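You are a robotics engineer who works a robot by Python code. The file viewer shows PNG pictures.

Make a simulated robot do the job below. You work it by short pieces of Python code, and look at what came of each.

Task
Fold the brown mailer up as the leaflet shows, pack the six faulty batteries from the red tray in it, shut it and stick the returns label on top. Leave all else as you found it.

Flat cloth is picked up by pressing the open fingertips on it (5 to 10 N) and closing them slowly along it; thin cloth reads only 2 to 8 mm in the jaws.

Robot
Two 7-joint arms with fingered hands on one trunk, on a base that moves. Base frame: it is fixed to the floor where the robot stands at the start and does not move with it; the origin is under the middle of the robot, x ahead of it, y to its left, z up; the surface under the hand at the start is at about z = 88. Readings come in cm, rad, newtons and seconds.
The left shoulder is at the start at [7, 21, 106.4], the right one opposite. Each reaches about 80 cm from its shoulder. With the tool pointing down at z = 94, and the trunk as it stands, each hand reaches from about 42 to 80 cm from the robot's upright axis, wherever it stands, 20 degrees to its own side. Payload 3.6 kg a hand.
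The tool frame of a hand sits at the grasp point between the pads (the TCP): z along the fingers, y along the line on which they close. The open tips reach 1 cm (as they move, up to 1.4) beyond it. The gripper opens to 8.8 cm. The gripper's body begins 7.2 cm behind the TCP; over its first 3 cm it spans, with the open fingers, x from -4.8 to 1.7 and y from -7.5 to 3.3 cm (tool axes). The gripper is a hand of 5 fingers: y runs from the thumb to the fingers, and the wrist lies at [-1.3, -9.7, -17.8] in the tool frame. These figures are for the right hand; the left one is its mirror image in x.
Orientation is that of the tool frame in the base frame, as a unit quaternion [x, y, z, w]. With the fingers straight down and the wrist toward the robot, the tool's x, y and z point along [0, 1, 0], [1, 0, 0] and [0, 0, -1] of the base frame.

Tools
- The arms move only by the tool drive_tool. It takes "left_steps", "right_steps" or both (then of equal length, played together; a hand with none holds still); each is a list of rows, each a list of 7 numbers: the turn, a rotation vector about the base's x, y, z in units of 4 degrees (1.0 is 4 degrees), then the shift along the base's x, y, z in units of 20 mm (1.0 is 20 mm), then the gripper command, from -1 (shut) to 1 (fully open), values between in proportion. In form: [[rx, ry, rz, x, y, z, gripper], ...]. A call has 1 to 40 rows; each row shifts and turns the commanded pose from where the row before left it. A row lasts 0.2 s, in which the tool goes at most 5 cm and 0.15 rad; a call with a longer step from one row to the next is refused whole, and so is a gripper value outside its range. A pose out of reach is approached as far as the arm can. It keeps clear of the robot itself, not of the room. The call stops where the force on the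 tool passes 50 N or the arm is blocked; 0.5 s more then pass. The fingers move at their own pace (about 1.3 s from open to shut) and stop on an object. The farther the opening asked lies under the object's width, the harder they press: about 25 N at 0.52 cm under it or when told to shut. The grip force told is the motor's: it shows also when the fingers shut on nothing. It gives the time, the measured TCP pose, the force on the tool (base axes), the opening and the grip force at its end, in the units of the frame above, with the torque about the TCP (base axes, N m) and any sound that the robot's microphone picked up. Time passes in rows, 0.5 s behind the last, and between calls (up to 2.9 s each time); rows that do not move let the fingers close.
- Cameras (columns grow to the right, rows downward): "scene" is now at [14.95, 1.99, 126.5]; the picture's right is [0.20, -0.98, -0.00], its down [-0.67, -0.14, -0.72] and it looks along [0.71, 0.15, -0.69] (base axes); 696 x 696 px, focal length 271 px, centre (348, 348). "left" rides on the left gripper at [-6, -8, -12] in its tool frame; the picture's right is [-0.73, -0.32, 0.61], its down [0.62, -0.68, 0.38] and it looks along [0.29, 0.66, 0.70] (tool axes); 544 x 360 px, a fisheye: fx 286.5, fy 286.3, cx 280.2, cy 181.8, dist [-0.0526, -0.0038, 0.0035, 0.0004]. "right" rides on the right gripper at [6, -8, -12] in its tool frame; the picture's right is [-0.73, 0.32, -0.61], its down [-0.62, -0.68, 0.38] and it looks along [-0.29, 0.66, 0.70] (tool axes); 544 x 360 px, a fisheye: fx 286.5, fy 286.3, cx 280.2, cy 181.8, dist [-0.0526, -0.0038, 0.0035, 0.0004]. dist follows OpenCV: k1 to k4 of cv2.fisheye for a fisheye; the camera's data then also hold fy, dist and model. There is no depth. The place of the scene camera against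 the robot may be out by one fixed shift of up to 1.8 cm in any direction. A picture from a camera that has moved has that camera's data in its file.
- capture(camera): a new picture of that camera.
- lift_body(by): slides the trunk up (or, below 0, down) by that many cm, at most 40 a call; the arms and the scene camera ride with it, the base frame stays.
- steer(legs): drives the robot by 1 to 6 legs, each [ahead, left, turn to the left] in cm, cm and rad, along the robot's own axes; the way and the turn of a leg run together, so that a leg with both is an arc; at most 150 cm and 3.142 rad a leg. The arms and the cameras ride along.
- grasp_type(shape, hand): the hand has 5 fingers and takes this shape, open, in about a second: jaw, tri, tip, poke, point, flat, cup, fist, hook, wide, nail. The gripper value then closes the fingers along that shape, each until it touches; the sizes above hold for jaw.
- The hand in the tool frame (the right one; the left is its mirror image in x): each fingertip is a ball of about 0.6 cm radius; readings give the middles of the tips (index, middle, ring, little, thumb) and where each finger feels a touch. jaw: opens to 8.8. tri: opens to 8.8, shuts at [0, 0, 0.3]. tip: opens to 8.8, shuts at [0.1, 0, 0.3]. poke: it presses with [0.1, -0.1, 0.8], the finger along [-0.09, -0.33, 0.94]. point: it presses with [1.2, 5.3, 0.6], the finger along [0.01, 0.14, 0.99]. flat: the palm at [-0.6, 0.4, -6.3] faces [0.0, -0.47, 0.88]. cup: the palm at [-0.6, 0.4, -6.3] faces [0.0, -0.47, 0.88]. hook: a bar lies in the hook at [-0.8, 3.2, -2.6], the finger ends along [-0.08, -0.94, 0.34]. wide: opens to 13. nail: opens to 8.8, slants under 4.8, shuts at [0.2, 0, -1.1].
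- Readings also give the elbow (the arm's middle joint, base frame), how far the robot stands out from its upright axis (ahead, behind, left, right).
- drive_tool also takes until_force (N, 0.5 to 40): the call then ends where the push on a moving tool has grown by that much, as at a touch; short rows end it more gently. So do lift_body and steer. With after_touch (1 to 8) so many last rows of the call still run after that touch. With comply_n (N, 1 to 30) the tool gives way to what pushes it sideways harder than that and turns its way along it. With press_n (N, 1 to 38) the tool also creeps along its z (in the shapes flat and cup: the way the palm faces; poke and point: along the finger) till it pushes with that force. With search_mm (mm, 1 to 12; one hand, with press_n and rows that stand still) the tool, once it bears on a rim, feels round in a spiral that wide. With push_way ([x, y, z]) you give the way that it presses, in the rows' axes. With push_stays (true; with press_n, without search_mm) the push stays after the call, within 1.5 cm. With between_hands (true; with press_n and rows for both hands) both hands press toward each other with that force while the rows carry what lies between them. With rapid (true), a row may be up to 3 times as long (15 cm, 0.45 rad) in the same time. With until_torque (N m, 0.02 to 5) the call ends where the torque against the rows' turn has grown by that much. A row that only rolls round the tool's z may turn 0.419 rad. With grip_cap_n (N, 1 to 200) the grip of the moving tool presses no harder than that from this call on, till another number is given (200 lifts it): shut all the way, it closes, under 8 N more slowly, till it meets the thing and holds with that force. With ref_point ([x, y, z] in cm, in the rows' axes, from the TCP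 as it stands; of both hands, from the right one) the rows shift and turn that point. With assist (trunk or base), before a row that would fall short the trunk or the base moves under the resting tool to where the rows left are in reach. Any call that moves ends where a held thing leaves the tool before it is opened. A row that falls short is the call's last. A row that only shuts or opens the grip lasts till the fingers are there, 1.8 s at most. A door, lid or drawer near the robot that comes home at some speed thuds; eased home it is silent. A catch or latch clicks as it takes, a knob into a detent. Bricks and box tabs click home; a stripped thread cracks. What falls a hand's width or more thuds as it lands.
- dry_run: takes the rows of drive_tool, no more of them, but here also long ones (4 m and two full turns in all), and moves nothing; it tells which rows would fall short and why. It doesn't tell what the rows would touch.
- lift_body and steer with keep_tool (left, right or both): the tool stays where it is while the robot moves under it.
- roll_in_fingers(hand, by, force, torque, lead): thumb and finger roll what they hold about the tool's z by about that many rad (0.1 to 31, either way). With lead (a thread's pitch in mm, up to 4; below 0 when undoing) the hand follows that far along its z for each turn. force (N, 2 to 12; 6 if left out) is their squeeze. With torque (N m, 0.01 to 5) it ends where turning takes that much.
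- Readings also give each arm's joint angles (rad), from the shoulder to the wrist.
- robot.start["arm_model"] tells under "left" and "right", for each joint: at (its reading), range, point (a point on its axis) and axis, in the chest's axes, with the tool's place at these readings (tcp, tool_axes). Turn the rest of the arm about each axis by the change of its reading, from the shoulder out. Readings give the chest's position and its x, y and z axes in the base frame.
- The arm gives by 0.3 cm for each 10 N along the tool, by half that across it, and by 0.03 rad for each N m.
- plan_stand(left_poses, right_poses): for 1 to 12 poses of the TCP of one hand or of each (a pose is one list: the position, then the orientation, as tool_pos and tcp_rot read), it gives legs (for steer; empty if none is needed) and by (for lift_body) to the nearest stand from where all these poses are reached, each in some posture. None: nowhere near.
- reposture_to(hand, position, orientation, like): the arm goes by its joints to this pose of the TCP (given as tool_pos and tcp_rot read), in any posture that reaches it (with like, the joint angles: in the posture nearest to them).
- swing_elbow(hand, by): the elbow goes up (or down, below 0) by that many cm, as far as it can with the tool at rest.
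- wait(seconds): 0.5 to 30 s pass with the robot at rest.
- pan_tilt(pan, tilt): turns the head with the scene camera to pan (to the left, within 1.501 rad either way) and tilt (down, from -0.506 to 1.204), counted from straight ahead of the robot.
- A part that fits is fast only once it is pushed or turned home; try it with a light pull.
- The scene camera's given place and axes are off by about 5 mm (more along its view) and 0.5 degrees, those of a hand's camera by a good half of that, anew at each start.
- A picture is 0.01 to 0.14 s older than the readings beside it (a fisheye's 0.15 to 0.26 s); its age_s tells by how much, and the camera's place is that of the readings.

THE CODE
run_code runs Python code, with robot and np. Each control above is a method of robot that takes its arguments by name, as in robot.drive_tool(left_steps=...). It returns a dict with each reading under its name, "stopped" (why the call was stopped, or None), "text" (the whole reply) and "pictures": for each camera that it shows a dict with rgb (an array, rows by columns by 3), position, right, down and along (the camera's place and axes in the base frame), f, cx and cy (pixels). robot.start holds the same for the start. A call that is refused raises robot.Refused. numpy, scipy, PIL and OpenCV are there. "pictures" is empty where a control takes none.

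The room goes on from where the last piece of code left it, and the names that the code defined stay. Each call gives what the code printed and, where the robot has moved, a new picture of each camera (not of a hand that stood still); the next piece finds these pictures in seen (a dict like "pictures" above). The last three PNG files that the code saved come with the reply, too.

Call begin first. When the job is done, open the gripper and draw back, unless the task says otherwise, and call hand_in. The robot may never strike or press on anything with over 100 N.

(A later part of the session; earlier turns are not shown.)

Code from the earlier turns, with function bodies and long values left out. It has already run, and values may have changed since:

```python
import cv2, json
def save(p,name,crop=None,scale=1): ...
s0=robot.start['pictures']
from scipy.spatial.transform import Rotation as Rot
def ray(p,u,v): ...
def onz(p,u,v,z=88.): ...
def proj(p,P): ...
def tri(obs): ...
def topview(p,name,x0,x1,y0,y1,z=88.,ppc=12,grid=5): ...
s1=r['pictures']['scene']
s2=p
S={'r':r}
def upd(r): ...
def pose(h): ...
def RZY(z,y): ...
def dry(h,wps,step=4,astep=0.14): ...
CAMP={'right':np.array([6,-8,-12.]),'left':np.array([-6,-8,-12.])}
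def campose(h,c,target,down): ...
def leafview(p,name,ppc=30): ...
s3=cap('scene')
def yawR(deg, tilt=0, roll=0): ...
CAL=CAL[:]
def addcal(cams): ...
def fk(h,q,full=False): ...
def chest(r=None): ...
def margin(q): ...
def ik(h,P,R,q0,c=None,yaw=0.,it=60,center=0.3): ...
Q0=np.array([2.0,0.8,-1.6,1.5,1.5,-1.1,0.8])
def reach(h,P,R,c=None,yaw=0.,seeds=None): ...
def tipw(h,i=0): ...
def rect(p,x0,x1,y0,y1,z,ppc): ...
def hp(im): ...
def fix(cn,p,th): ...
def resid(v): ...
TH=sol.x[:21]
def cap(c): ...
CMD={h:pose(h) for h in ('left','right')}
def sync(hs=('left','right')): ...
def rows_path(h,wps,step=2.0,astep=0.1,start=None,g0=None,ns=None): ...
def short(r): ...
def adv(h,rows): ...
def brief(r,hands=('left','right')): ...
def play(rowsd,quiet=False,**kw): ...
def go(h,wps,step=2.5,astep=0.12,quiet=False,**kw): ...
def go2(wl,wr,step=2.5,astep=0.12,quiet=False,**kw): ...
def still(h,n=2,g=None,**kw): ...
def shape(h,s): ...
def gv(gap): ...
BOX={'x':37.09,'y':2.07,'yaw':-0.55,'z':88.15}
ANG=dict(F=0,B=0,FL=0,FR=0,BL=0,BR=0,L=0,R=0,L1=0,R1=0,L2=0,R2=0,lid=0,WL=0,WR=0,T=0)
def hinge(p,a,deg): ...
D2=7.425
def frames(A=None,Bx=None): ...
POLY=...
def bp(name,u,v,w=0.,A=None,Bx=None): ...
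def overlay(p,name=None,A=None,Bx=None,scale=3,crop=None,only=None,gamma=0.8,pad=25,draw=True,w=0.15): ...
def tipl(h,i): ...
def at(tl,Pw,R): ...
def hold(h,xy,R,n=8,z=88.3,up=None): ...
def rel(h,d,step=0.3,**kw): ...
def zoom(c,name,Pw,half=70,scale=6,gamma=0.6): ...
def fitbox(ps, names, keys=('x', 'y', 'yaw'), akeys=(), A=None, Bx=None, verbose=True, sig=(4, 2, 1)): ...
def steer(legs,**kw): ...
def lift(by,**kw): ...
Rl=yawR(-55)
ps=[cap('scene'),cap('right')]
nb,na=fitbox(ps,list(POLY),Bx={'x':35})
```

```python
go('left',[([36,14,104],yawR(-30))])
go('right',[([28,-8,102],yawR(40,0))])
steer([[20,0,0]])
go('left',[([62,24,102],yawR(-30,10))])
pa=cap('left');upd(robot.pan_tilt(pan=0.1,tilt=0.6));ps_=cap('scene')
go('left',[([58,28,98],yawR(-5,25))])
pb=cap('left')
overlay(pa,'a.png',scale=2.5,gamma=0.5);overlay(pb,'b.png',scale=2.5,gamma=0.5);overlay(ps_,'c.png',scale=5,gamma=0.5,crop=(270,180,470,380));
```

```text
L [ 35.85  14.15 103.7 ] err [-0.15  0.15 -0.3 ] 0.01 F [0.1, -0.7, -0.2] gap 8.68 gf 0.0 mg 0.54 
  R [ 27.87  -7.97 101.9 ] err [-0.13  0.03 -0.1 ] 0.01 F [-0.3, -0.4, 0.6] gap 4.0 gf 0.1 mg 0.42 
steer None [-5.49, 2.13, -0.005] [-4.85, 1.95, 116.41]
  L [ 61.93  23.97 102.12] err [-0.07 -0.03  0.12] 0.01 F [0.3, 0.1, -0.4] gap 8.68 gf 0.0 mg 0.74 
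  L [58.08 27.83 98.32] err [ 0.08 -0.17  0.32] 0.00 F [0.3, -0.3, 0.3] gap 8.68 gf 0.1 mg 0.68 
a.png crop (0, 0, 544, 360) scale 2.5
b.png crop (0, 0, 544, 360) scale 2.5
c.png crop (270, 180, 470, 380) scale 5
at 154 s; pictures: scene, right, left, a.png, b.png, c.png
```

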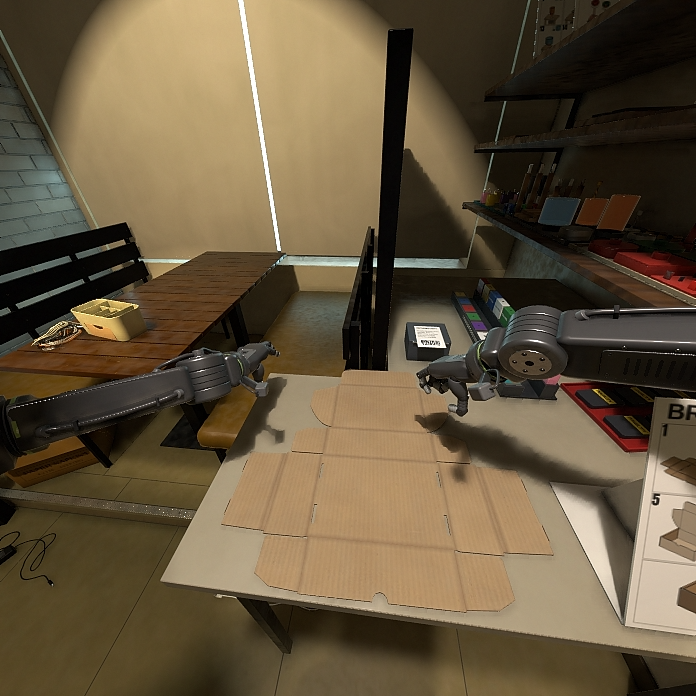

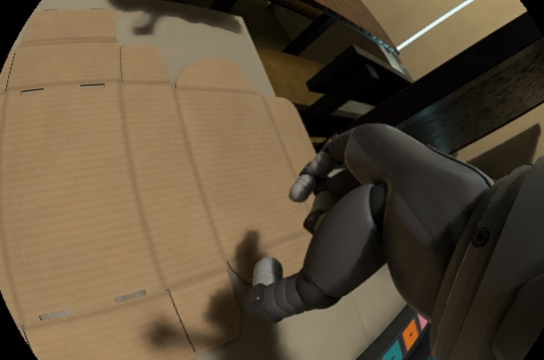

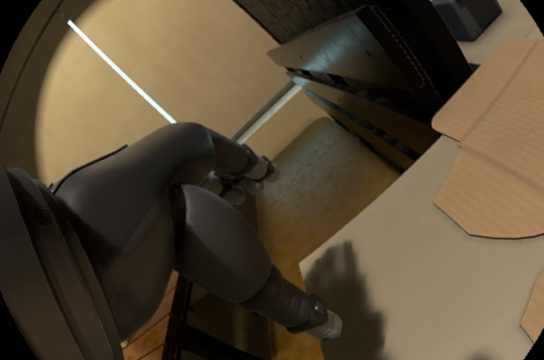

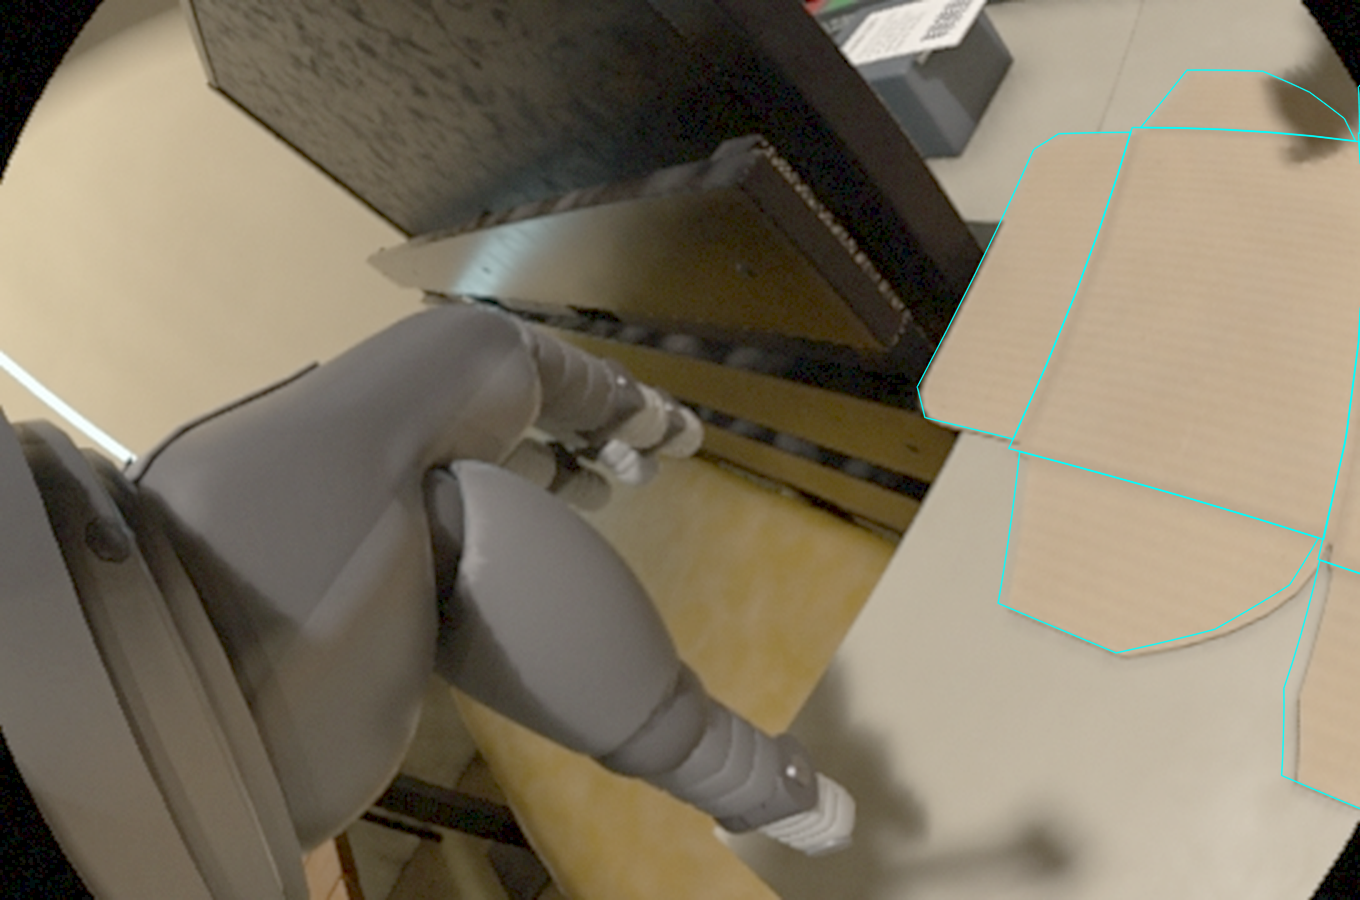

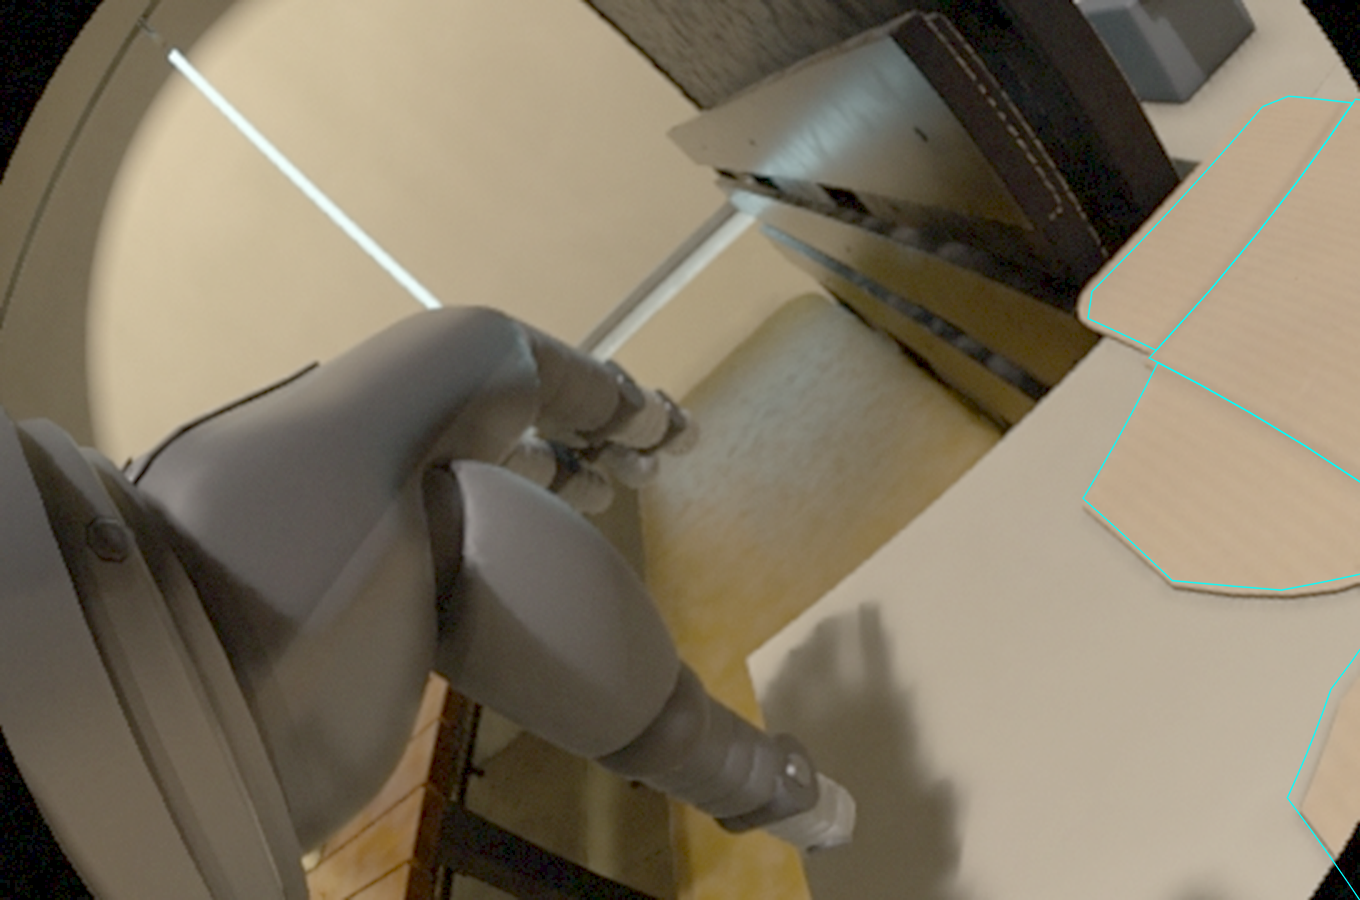

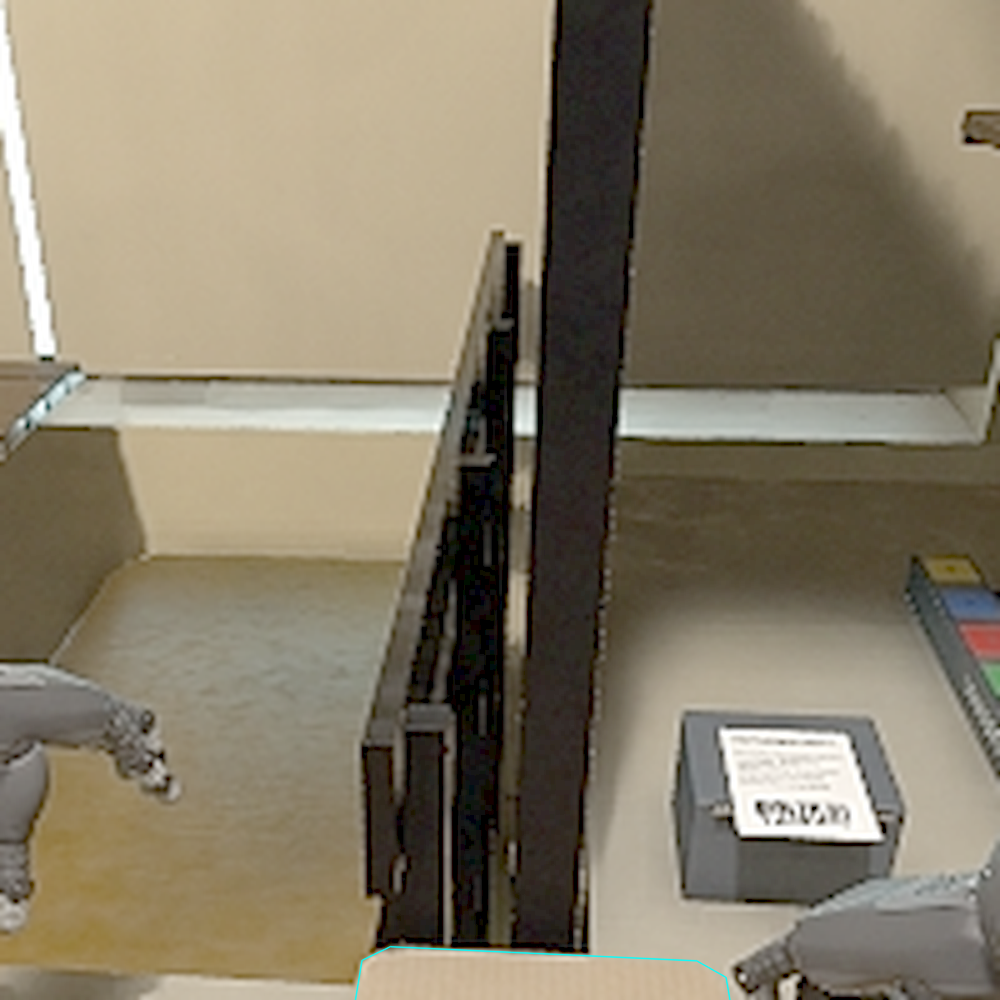

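```python
def px(u,v,scale,crop=(0,0)): return ((u+0.5)/scale-0.5+crop[0],(v+0.5)/scale-0.5+crop[1])
print('board top',tri([(pa,*px(737,187,2.5)),(pb,*px(889,35,2.5)),(ps_,*px(363,743,5,(270,180)))]))
print('board bottom',tri([(pa,*px(890,350,2.5)),(ps_,*px(367,895,5,(270,180)))]))
S0=fix('scene',s0['scene'],TH);S3=fix('scene',s3,TH)
print('partition top',tri([(ps_,388,30),(fix('scene',CAL[8][1],TH),0,0)])[0] if False else '')
print('stand corner',onz(pa,*px(958,156,2.5)),onz(pb,*px(1185,101,2.5)),onz(ps_,*px(684,898,5,(270,180))))
print('label near left',tri([(pa,*px(860,65,2.5)),(ps_,*px(738,836,5,(270,180)))]))
print('table corner',onz(pb,*px(747,657,2.5)),onz(pb,*px(1100,337,2.5)),onz(pa,*px(960,432,2.5)),onz(pa,*px(968,222,2.5)))
# leaflet clearance model
def seg_clear(h,q,c=None,C=None):
    if c is None: c,C=chest()
    P,T,pts,axs=fk(h,q,True);pts=c+pts@C.T;P=c+C@P;T=C@T
    sph=[(pts[3]+(pts[5]-pts[3])*s,5.0) for s in np.linspace(0,1,10)]+[(pts[1]+(pts[3]-pts[1])*s,6.0) for s in np.linspace(0,1,6)]
    sph+=[(pts[5]+(P+T@[0,0,-6]-pts[5])*s,4.5) for s in np.linspace(0,1,5)]+[(P+T@CAMP[h],3.0)]
    return sph
LO_=np.array([23.,-30.0,88]);LUP=np.array([19.3,0,25.1]);LLEN=np.linalg.norm(LUP);LUP/=LLEN
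def leafdist(X):
    d=X-LO_;a=np.clip(d@LUP,0,LLEN);b=np.clip(-d[1],0,43)
    return np.linalg.norm(d-a*LUP-b*np.array([0,-1,0]))
def leafclear(h='right',q=None,c=None,C=None):
    q=S['r'][h+'_joint angles'] if q is None else q
    return min(leafdist(x)-r for x,r in seg_clear(h,q,c,C))
print(tri([(fix('scene',s1,TH),334,182),(fix('scene',s2,TH),254,268),(ps_,656,398)]),onz(ps_,624,626),onz(ps_,550,483))
print('leaflet clearance now',leafclear())
```

```text
board top (array([ 70.87,  12.24, 103.02]), array([0.2 , 0.37, 0.2 ]))
board bottom (array([70.51, 12.1 , 93.26]), array([0.18, 0.18]))
partition top 
stand corner [78.65 -6.56 88.  ] [80.34 -7.08 88.  ] [78.91 -6.39 88.  ]
label near left (array([81.99, -9.02, 93.37]), array([2.29, 2.29]))
table corner [69.28 33.92 88.  ] [69.86 13.   88.  ] [69.09 12.72 88.  ] [75.07 -0.35 88.  ]
(array([ 38.  , -29.42, 114.48]), array([0.18, 0.19, 0.06])) [ 23.18 -29.77  88.  ] [ 42.23 -29.96  88.  ]
leaflet clearance now 8.853814334119054
at 154 s; pictures: none, as the robot has not moved
```

```python
LO_=np.array([23.2,-29.5,88]);LUP=np.array([14.8,0,26.5]);LLEN=np.linalg.norm(LUP);LUP/=LLEN
go('left',[([56,25,100],yawR(0))])
steer([[-12,0,0]])
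shape('left','poke');shape('right','poke')
def check(h,wps,n=6,verbose=True):
    # follow a path with the arm model from the present joints: least joint margin and clearance to the leaflet
    q=np.array(S['r'][h+'_joint angles']);P,R=CMD[h];out=[]
    for w in wps:
        P1=P if w[0] is None else np.array(w[0],float);R1=R if w[1] is None else w[1];rv=(R1*R.inv()).as_rotvec()
        mg=9;cl=99;er=0
        for s in np.linspace(0,1,n+1)[1:]:
            q,err,el=ik(h,P+(P1-P)*s,Rot.from_rotvec(rv*s)*R,q,it=14,center=0.05)
            mg=min(mg,margin(q));cl=min(cl,leafclear(h,q));er=max(er,err)
        out.append((round(mg,2),round(float(cl),1),round(float(er),1)));P,R=P1,R1
    if verbose: print(h,'margin,leaf,err',out,'elbow',el)
    return out
tl=np.array([0,0.05,0.38])
Rl=yawR(0);Rr=yawR(-5)
pl_=bp('base',8.8,21.5);pr_=bp('base',8.8,-21)
wl=[(at(tl,[pl_[0],pl_[1],95],Rl),Rl),(at(tl,[pl_[0],pl_[1],89.3],Rl),Rl)]
wr=[(at(tl,[pr_[0],pr_[1],95],Rr),Rr),(at(tl,[pr_[0],pr_[1],89.3],Rr),Rr)]
check('left',wl);check('right',wr+[(wr[-1][0]-np.array([6,0,0]),Rr)])
```

```text
L [ 56.01  24.87 100.19] err [ 0.01 -0.13  0.19] 0.01 F [0.1, 0.3, 0.1] gap 8.7 gf 0.0 mg 0.37 
steer None [-17.51, 2.04, -0.005] [-17.1, 2.01, 116.06]
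left margin,leaf,err [(0.4, 44.2, 0.0), (0.49, 44.3, 0.0)] elbow [ 14.01  41.89 116.24]
right margin,leaf,err [(0.37, 3.9, 0.0), (0.4, 2.3, 0.0), (0.45, 2.6, 0.0)] elbow [ 12.43 -39.53 118.74]
at 161 s; pictures: scene, right, left
```

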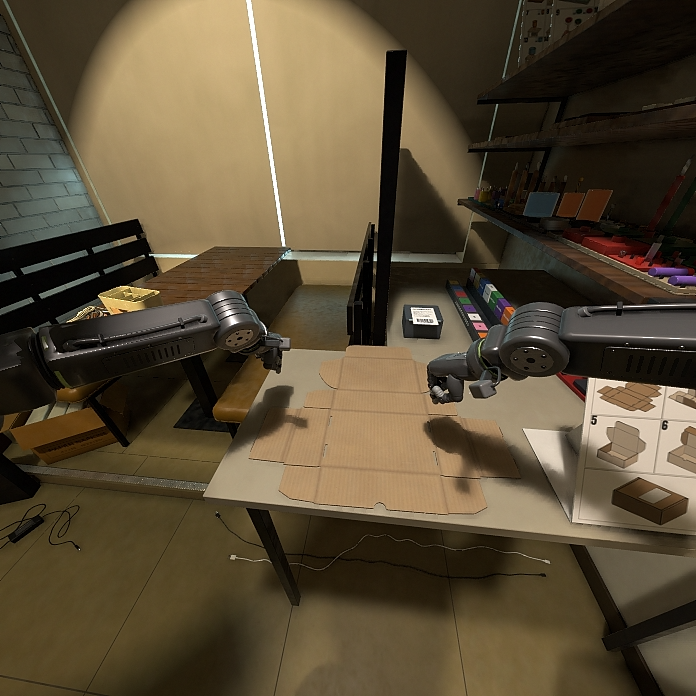

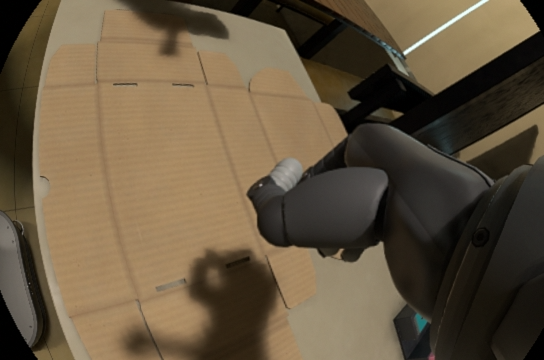

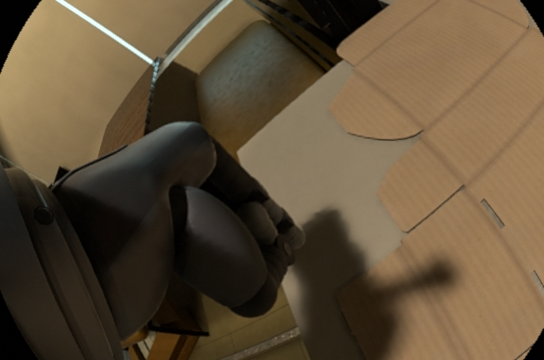

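```python
print(S['r']['right_fingertips'])
shape('right','jaw');r=shape('right','poke');still('right',3,quiet=True);print(S['r']['right_fingertips'],S['r']['left_fingertips'])
Rr=yawR(-15)
wr=[(at(tl,[pr_[0],pr_[1],95],Rr),Rr),(at(tl,[pr_[0],pr_[1],89.3],Rr),Rr)]
check('right',wr+[(wr[-1][0]-np.array([6,0,0]),Rr)])
if S['r']['right_fingertips'][0][2]>0:
    go2(wl,wr,step=2);print(leafclear())
    upd(robot.pan_tilt(pan=0,tilt=0.8))
```

```text
[[0.12, 0.58, 0.33], [-0.76, -0.23, -3.7], [-2.09, -0.64, -4.33], [-3.33, -0.72, -4.7], [0.99, 0.1, -3.22]]
[[0.18, 0.11, 0.28], [-0.74, -0.32, -3.92], [-2.14, -0.53, -4.66], [-3.02, -0.81, -5.03], [0.49, -0.17, -3.38]] [[-0.2, 0.05, 0.35], [0.78, -0.17, -3.87], [2.13, -0.64, -4.62], [3.21, -0.63, -5.18], [-0.5, -0.37, -3.5]]
right margin,leaf,err [(0.36, 5.1, 0.0), (0.38, 3.6, 0.0), (0.37, 3.9, 0.0)] elbow [ 13.46 -38.19 119.52]
  L [45.91 23.54 89.54] err [ 0.07 -0.07 -0.14] 0.01 F [0.3, 0.5, 0.7] gap 0.0 gf 0.1 mg 0.56 
  R [ 46.06 -18.78  89.65] err [-0.02  0.1  -0.03] 0.00 F [-1.2, 0.6, -0.5] gap 0.01 gf 0.1 mg 0.38 
3.8254028599645764
at 170 s; pictures: scene, right, left
```

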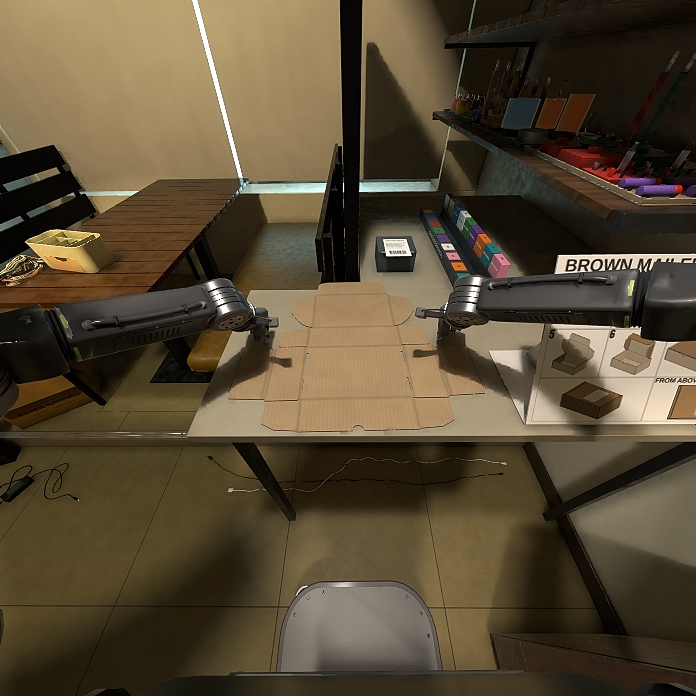

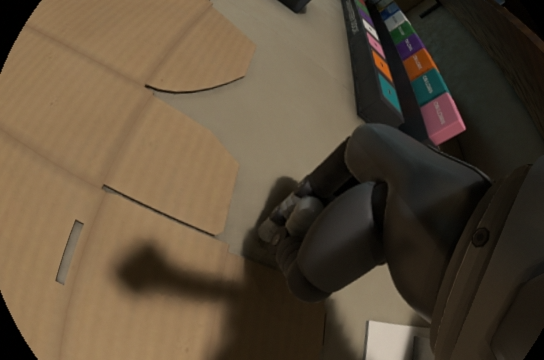

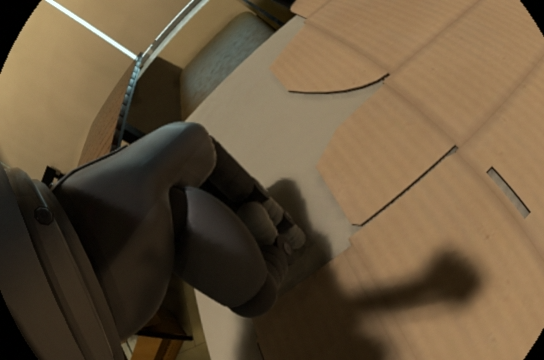

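```python
z=[[0,0,0,0,0,0,1.0]]
r=play({'left':z*4,'right':z*4},press_n=1.5,push_way=[0,0,-1])
print(tipw('left'),tipw('right'))
row=[[0,0,0,-0.19,0,0,1.0]]*15
r=play({'left':row,'right':row},press_n=1.5,push_way=[0,0,-1])
print(tipw('left'),tipw('right'))
go2([(CMD['left'][0]+[0.5,0,6],None)],[(CMD['right'][0]+[0.5,1,6],None)])
ps=[cap('scene'),cap('right'),cap('left')]
nb,na=fitbox(ps,list(POLY),Bx={'x':33});BOX.update(nb)
overlay(ps[0],'a.png',scale=4);
```

```text
L [45.98 23.5  89.35] err [0. 0. 0.] 0.00 F [0.6, 0.5, 0.4] gap 0.0 gf 0.0 mg 0.56 
  R [ 46.06 -18.86  89.45] err [0. 0. 0.] 0.00 F [-0.1, 1.0, 0.2] gap 0.01 gf 0.0 mg 0.38 
[46.03 23.3  89.  ] [ 46.21 -18.72  89.17]
  L [40.13 23.62 89.03] err [0. 0. 0.] 0.00 F [0.8, -0.6, 2.2] gap 0.0 gf 0.1 mg 0.47 ('touch', [[-0.09, 0.13, 0.78], None, None, None, None])
  R [ 40.33 -18.8   89.1 ] err [0. 0. 0.] 0.00 F [0.6, -1.3, 3.7] gap 0.01 gf 0.0 mg 0.37 ('touch', [[-0.11, 0.25, 0.88], None, None, None, None])
[40.18 23.42 88.68] [ 40.28 -18.58  88.91]
  L [40.58 23.51 95.02] err [-0.05 -0.11 -0.01] 0.00 F [0.1, 0.6, 0.4] gap 0.0 gf 0.0 mg 0.39 
  R [ 40.66 -17.7   95.13] err [-0.17  0.1   0.03] 0.00 F [-0.7, -0.2, 0.5] gap 0.01 gf 0.0 mg 0.33 
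fit {'x': 33.38, 'y': 1.99, 'yaw': 0.12} {} 1.128
a.png crop (197, 263, 515, 476) scale 4
at 176 s; pictures: scene, right, left, a.png
```

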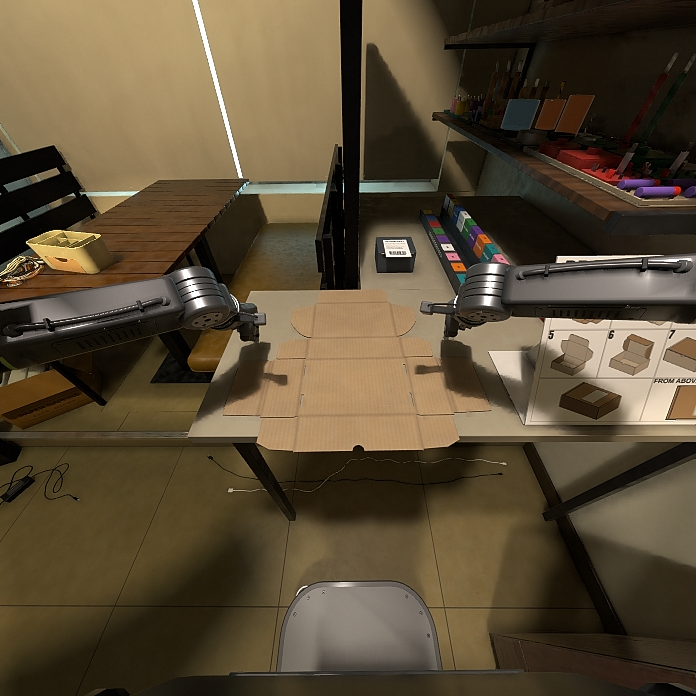

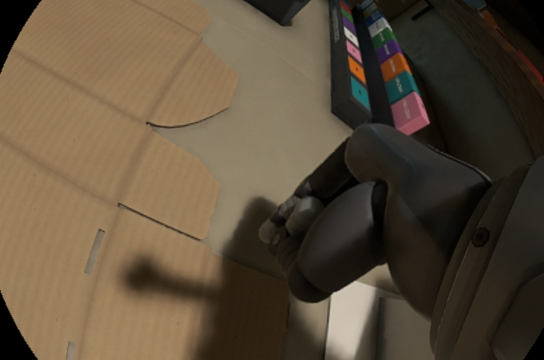

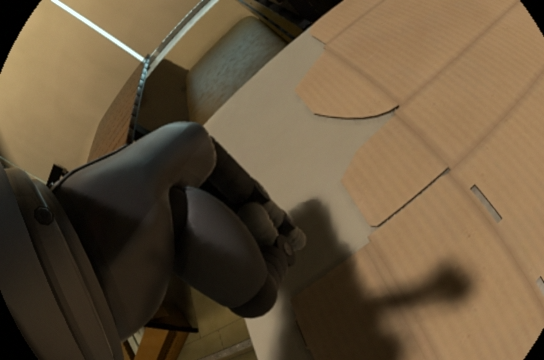

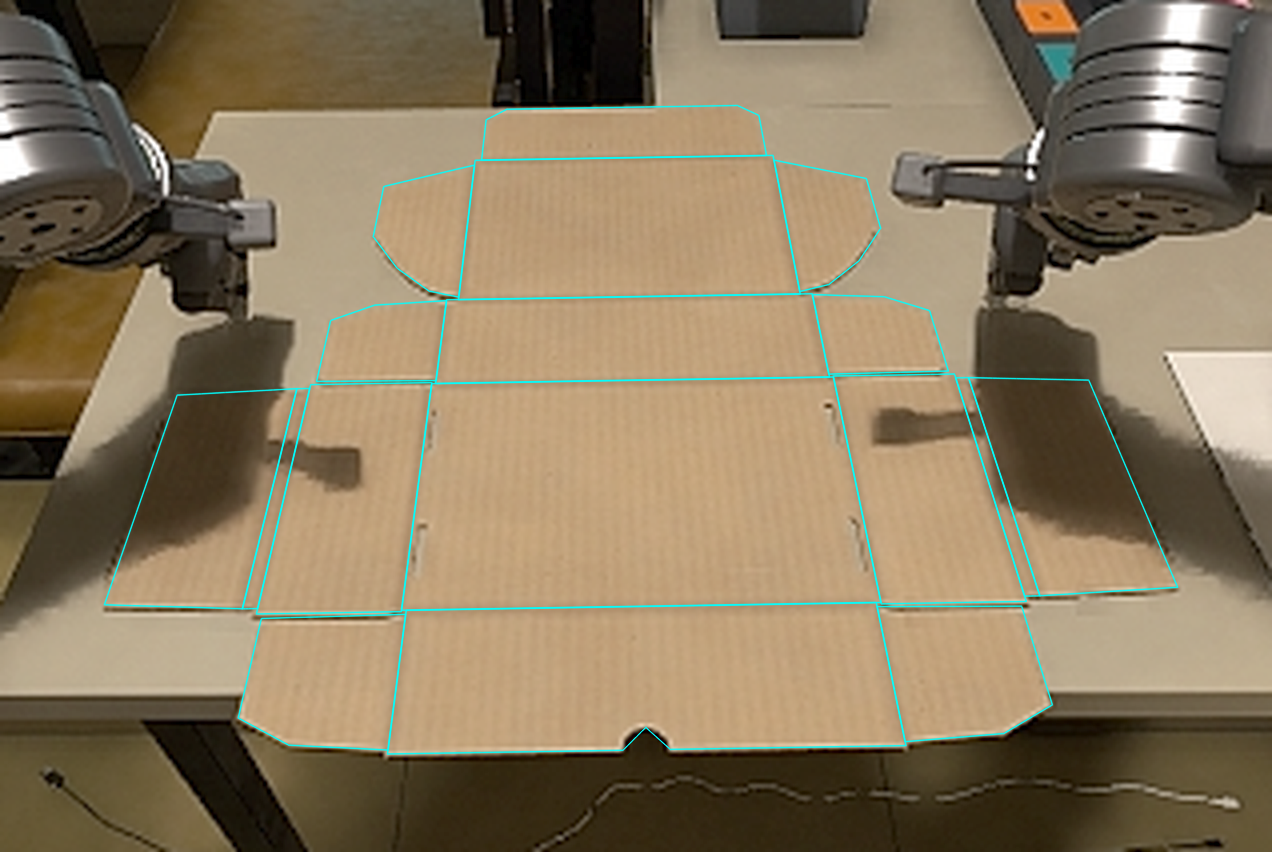

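```python
go2([([44,16,98],yawR(-30))],[([36,-10,100],yawR(10,10))])
steer([[-13,0,0]])
shape('right','flat');still('right',2,quiet=True);print(S['r']['right_fingertips'])
Rr=yawR(5,20);ti=tipl('right',0)
def Fpt(th,r=5.9,v=-3.5,off=0.8): return bp('F',-(D2+r),v,-off,A={'F':th})
p0=Fpt(0)
w=[(at(ti,p0+[-4,0,6],Rr),Rr),(at(ti,p0+[-4,0,-0.7],Rr),Rr),(at(ti,p0+[0,0,-0.7],Rr),Rr)]
check('right',w+[(at(ti,Fpt(a),Rr),Rr) for a in (45,90,125)])
go('right',w[:2])
hold('left',bp('base',1.5,7)[:2],yawR(-50),n=8)
go('right',w[2:],step=1)
overlay(cap('right'),'b.png',scale=2);
```

```text
L [43.92 16.05 97.96] err [-0.08  0.05 -0.04] 0.01 F [-0.4, 0.4, 0.1] gap 0.0 gf 0.0 mg 0.57 
  R [35.92 -9.93 99.89] err [-0.08  0.07 -0.11] 0.01 F [-0.4, 0.7, -0.7] gap 0.01 gf 0.1 mg 0.39 
steer None [-29.99, 1.93, -0.004] [-29.79, 2.0, 116.06]
[[0.99, 7.79, -1.82], [-0.89, 8.95, -1.59], [-2.78, 8.2, -1.96], [-4.5, 6.11, -2.8], [3.34, 4.8, -3.93]]
right margin,leaf,err [(0.0, 18.7, 5.4), (0.0, 26.9, 10.4), (0.0, 24.1, 8.9), (0.0, 24.2, 1.5), (0.02, 23.4, 0.0), (0.13, 22.4, 0.0)] elbow [  5.67 -28.8  120.35]
  R [10.52 -3.44 89.78] err [0. 0. 0.] 0.00 F [0.3, -0.8, -0.4] gap 0.01 gf 0.0 mg -0.01 
   * right hand out of reach, approached as far as the arm can row 8 (row 8: joint 3, 6 at its end (1 is at the shoulder); short by 1.3 cm and 0.017 rad)
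  L [34.99  9.17 89.13] err [0. 0. 0.] 0.00 F [1.8, 0.0, 10.6] gap 0.0 gf 0.1 mg 0.66 ('touch', [[-0.55, 0.09, 0.85], None, None, None, None])
  R [10.8  -3.29 89.09] err [0. 0. 0.] 0.00 F [0.0, 0.0, 0.9] gap 0.01 gf 0.0 mg -0.00 
   * right hand out of reach, approached as far as the arm can row 2 (row 2: joint 3, 6 at its end (1 is at the shoulder); short by 1.0 cm and 0.0 rad)
b.png crop (0, 0, 544, 360) scale 2
at 189 s; pictures: scene, right, left, b.png
```

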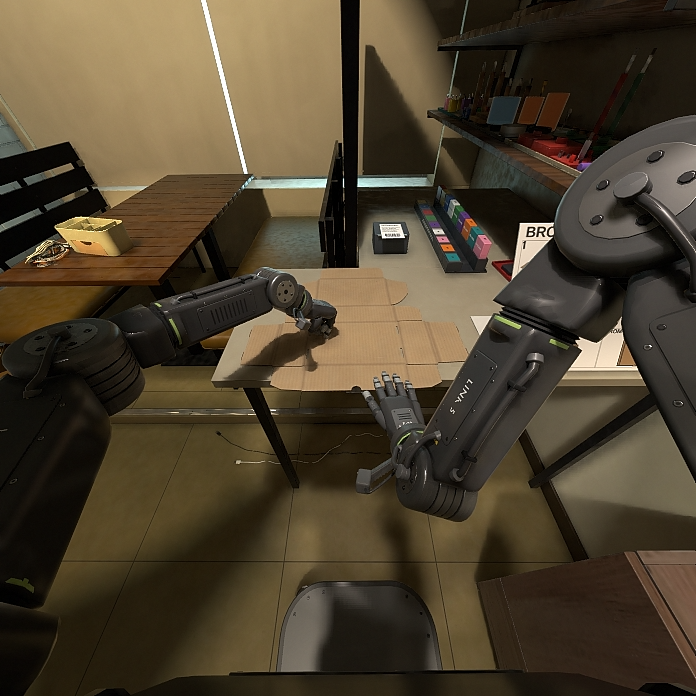

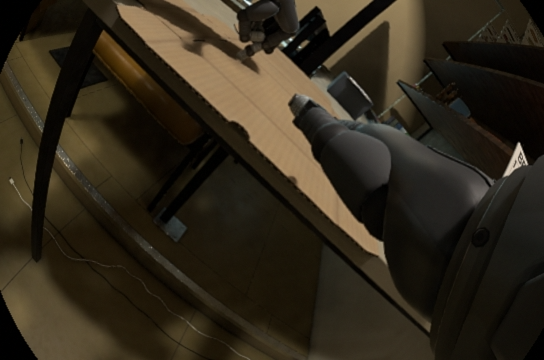

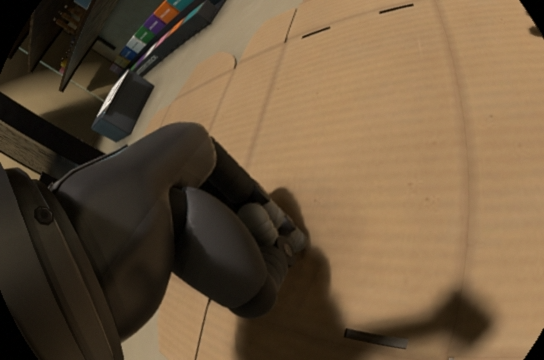

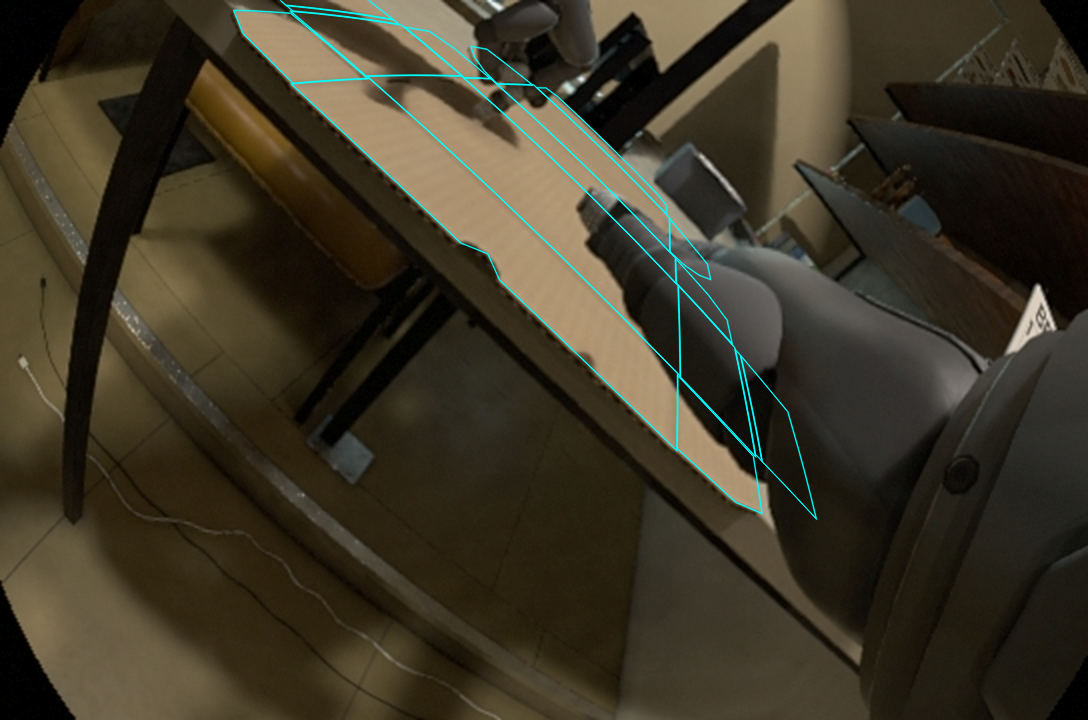

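```python
def stand_score(poses,c,yaw=0.):
    out=[]
    for h,L in poses.items():
        q=Q0.copy();m=9;cl=99
        for i,(P,R) in enumerate(L):
            q,err,el=ik(h,P,R,q,np.array(c,float),yaw,it=36 if i==0 else 20)
            m=min(m,margin(q) if err<0.3 else -err/30)
            if h=='right': cl=min(cl,leafclear(h,q,np.array(c,float),Rot.from_euler('z',yaw).as_matrix()))
        out.append(round(float(m),2))
        if h=='right': out.append(round(float(cl)))
    return out
for yw,tt in [(5,20),(25,20),(25,10),(40,10)]:
    Rr=yawR(yw,tt)
    L=[(at(ti,p0+[-3,0,-1],Rr),Rr)]+[(at(ti,Fpt(a),Rr),Rr) for a in (60,125)]
    print(yw,tt,[(cz,cy,stand_score({'right':L,'left':[CMD['left']]},[-30,cy,cz])) for cz in (116,104,94) for cy in (2,10)])
```

```text
5 20 [(116, 2, [-0.21, 21, 0.67]), (116, 10, [0.06, 22, 0.63]), (104, 2, [0.01, 22, 0.51]), (104, 10, [-0.15, 22, 0.52]), (94, 2, [-0.09, 22, 0.37]), (94, 10, [-0.41, 21, 0.38])]
25 20 [(116, 2, [0.24, 19, 0.67]), (116, 10, [0.22, 19, 0.63]), (104, 2, [0.0, 19, 0.51]), (104, 10, [-0.08, 19, 0.52]), (94, 2, [-0.15, 19, 0.37]), (94, 10, [-0.22, 19, 0.38])]
25 10 [(116, 2, [0.21, 19, 0.67]), (116, 10, [0.18, 19, 0.63]), (104, 2, [0.02, 19, 0.51]), (104, 10, [-0.03, 19, 0.52]), (94, 2, [0.02, 19, 0.37]), (94, 10, [-0.03, 19, 0.38])]
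40 10 [(116, 2, [0.28, 16, 0.67]), (116, 10, [0.3, 16, 0.63]), (104, 2, [0.11, 16, 0.51]), (104, 10, [0.12, 16, 0.52]), (94, 2, [0.11, 16, 0.37]), (94, 10, [0.13, 16, 0.38])]
at 189 s; pictures: none, as the robot has not moved
```

```python
def push_pose(h,name,u,v,A,R,ref=1,tips=(0,1,2,3),side=-1,off=0.75,Bx=None):
    # TCP such that finger ref is over panel point (u,v) and the foremost tip just touches the given side
    T=frames(A,Bx)[name];n=T[:3,2]*side
    tw=np.array([R.apply(tipl(h,i)) for i in tips]);tr=R.apply(tipl(h,ref))
    extra=max(0,-((tw-tr)@n).min())
    return (T@np.array([u,v,0,1.]))[:3]+n*(off+extra)-tr
def gook(h,wps,minleaf=1.5,**kw):
    o=check(h,wps,verbose=False)
    if max(x[2] for x in o)>0.5 or min(x[1] for x in o)<minleaf:
        print('NOT RUN',h,o);raise RuntimeError('path check failed')
    r=go(h,wps,**kw)
    if short(r) and 'until_force' not in kw: raise RuntimeError('fell short')
    return r
Rr=yawR(30,15)
FP=lambda a,r=5.7: push_pose('right','F',-(D2+r),-3,{'F':a},Rr)
go('right',[(CMD['right'][0]+[-2,-2,2],None)])
P0=FP(0)
go('right',[(P0+[-4,0,3.5],Rr)])
gook('right',[(P0+[-4,0,-0.8],Rr),(P0+[0,0,-0.8],Rr)],step=1.2)
print([tipw('right',i) for i in range(5)])
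gook('right',[(FP(a),Rr) for a in (0,10,20,30,45)],step=0.6);r=still('right',4)
print(r['text'][-400:])
overlay(cap('right'),'b.png',scale=2,A={'F':45});overlay(cap('scene'),'a.png',scale=4,A={'F':45});
```

```text
R [ 9.96 -4.13 90.31] err [0. 0. 0.] 0.00 F [0.3, -0.2, 0.1] gap 0.01 gf 0.0 mg -0.01 
   * right hand out of reach, approached as far as the arm can row 2 (row 2: joint 3, 4, 6 at its end (1 is at the shoulder); short by 1.8 cm and 0.0 rad)
  R [ 8.63 -4.37 86.31] err [-0.06  0.01  0.03] 0.01 F [0.5, 0.4, -0.5] gap 0.01 gf 0.1 mg 0.00 
  R [12.66 -4.53 81.87] err [-0.03 -0.15 -0.11] 0.01 F [0.5, -0.2, -0.1] gap 0.01 gf 0.0 mg 0.19 
[array([18.43, -0.2 , 85.66]), array([20.24, -1.18, 85.71]), array([20.47, -3.23, 85.89]), array([19.52, -5.86, 86.52]), array([14.06,  0.16, 86.87])]
  R [13.53 -4.49 87.44] err [-0.1  -0.11 -0.16] 0.01 F [-2.2, -0.2, -3.7] gap 0.01 gf 0.1 mg 0.20 ('touch', [None, [-1.04, 7.9, -3.35], [-3.13, 8.27, -2.51], None, None])
  R [13.56 -4.47 87.49] err [-0.07 -0.09 -0.11] 0.00 F [-1.4, -0.7, -3.7] gap 0.01 gf 0.1 mg 0.20 ('touch', [None, [-1.08, 8.09, -3.6], [-2.74, 7.16, -3.83], None, None])
 0.147, -0.955, 1.676]
right_elbow: [0.82, -38.16, 115.88]
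right joints allow a turn about the tool's z of: [0.524, -5.76]
trunk travel left (down, up): [-69.7, 24.3]
robot x, y, heading: [-29.99, 1.93, -0.004]
stands out: [70.4, 26.7, 38.4, 47.8]
chest position: [-29.89, 1.88, 116.12]
chest axes: [[1.0, -0.0013, -0.0022], [0.0013, 1.0, 0.0008], [0.0022, -0.0008, 1.0]]
head pan, tilt: [0.0, 0.801]
b.png crop (0, 0, 544, 360) scale 2
a.png crop (215, 242, 494, 392) scale 4
at 198 s; pictures: scene, right, left, b.png, a.png
```

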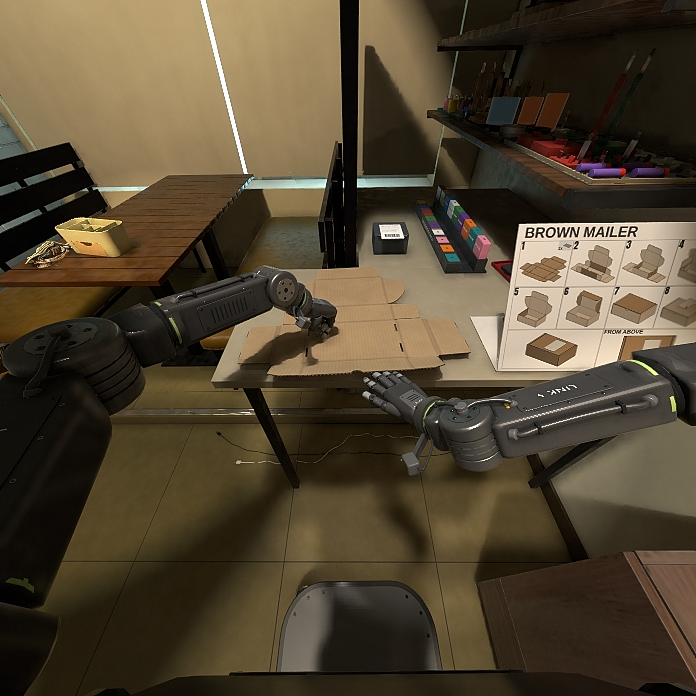

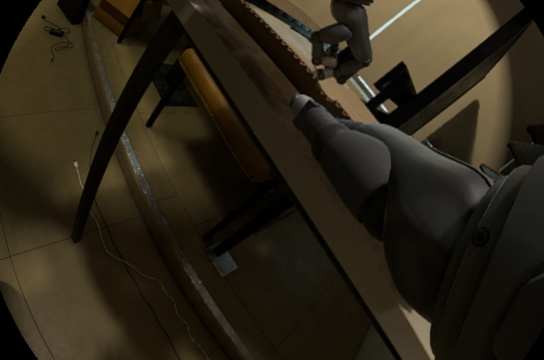

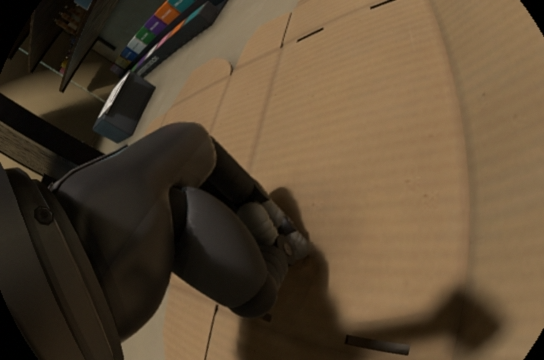

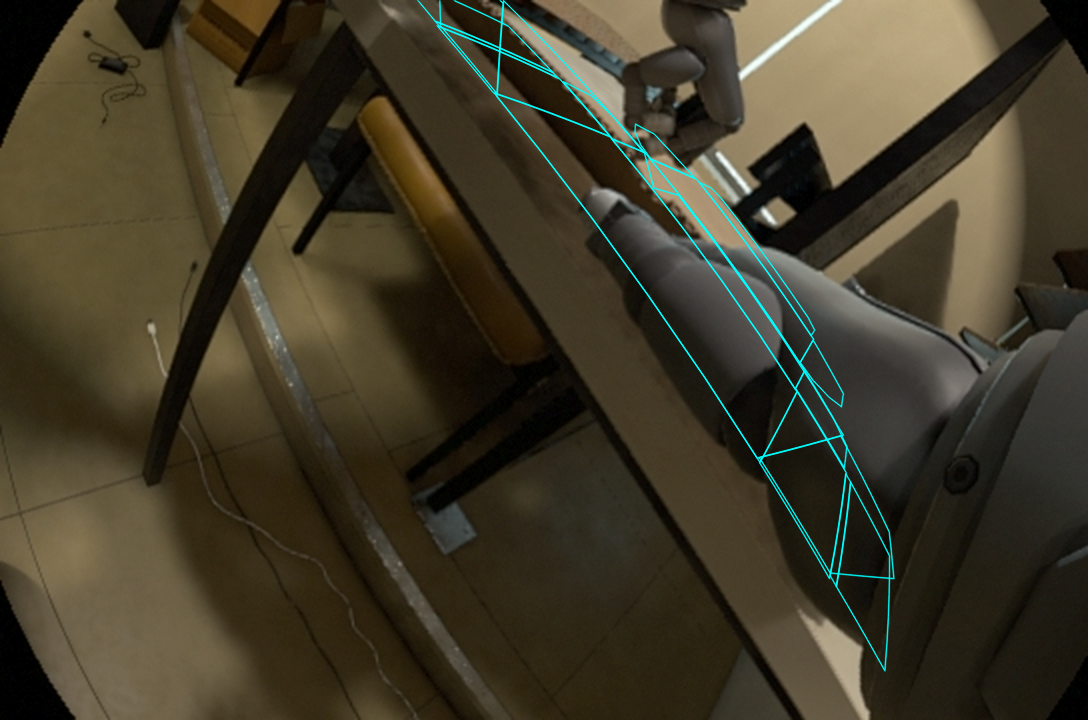

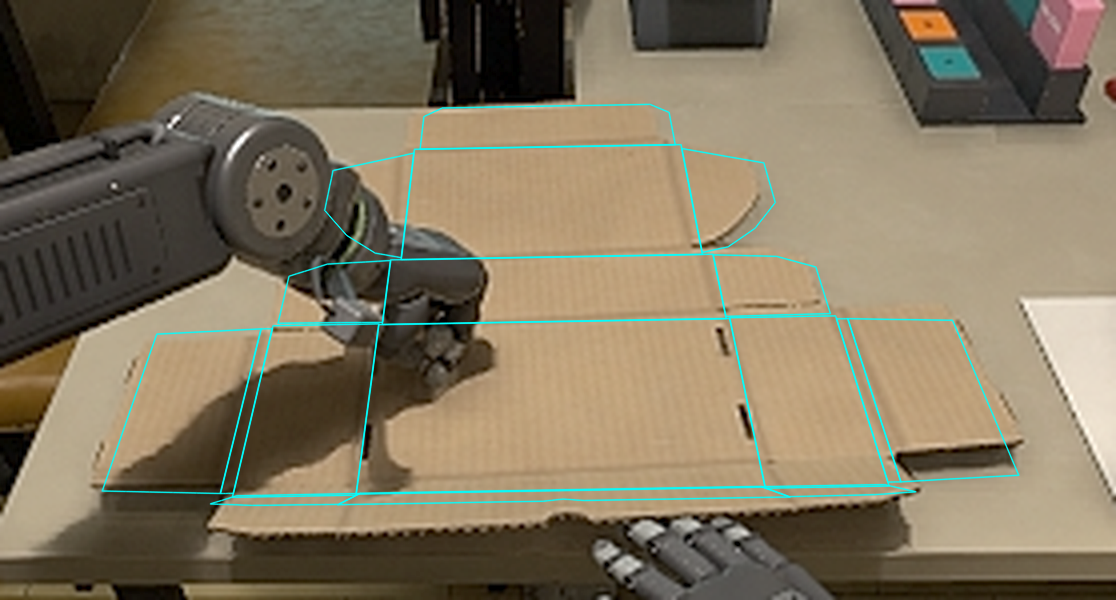

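```python
print(S['r']['left_wrist_force'],S['r']['left_tool_pos'],S['r']['left_fingertips'][0])
gook('right',[(FP(a),Rr) for a in (30,15,0)]+[(P0+[0,0,-0.8],Rr)],step=0.8)
rel('left',[0,0,3],step=1)
ps=[cap('scene'),cap('left')]
nb,na=fitbox(ps,list(POLY),akeys=('F',),A={'F':5});BOX.update(nb);ANG.update(na)
overlay(ps[0],'a.png',scale=4);overlay(cap('right'),'b.png',scale=2);
```

```text
[1.4, -1.7, 9.4] [34.97, 9.13, 89.59] [-0.34, -0.79, -0.13]
  R [12.77 -4.51 81.87] err [ 0.08 -0.13 -0.11] 0.01 F [-0.4, 0.6, 0.3] gap 0.01 gf 0.1 mg 0.29 
  L [34.88  9.25 91.64] err [-0.11  0.08 -0.49] 0.01 F [0.3, 0.0, 0.0] gap 0.0 gf 0.1 mg 0.61 
fit {'x': 33.95, 'y': 2.0, 'yaw': 3.15} {'F': 1.4} 1.153
a.png crop (215, 241, 493, 415) scale 4
b.png crop (0, 0, 544, 360) scale 2
at 201 s; pictures: scene, right, left, a.png, b.png
```

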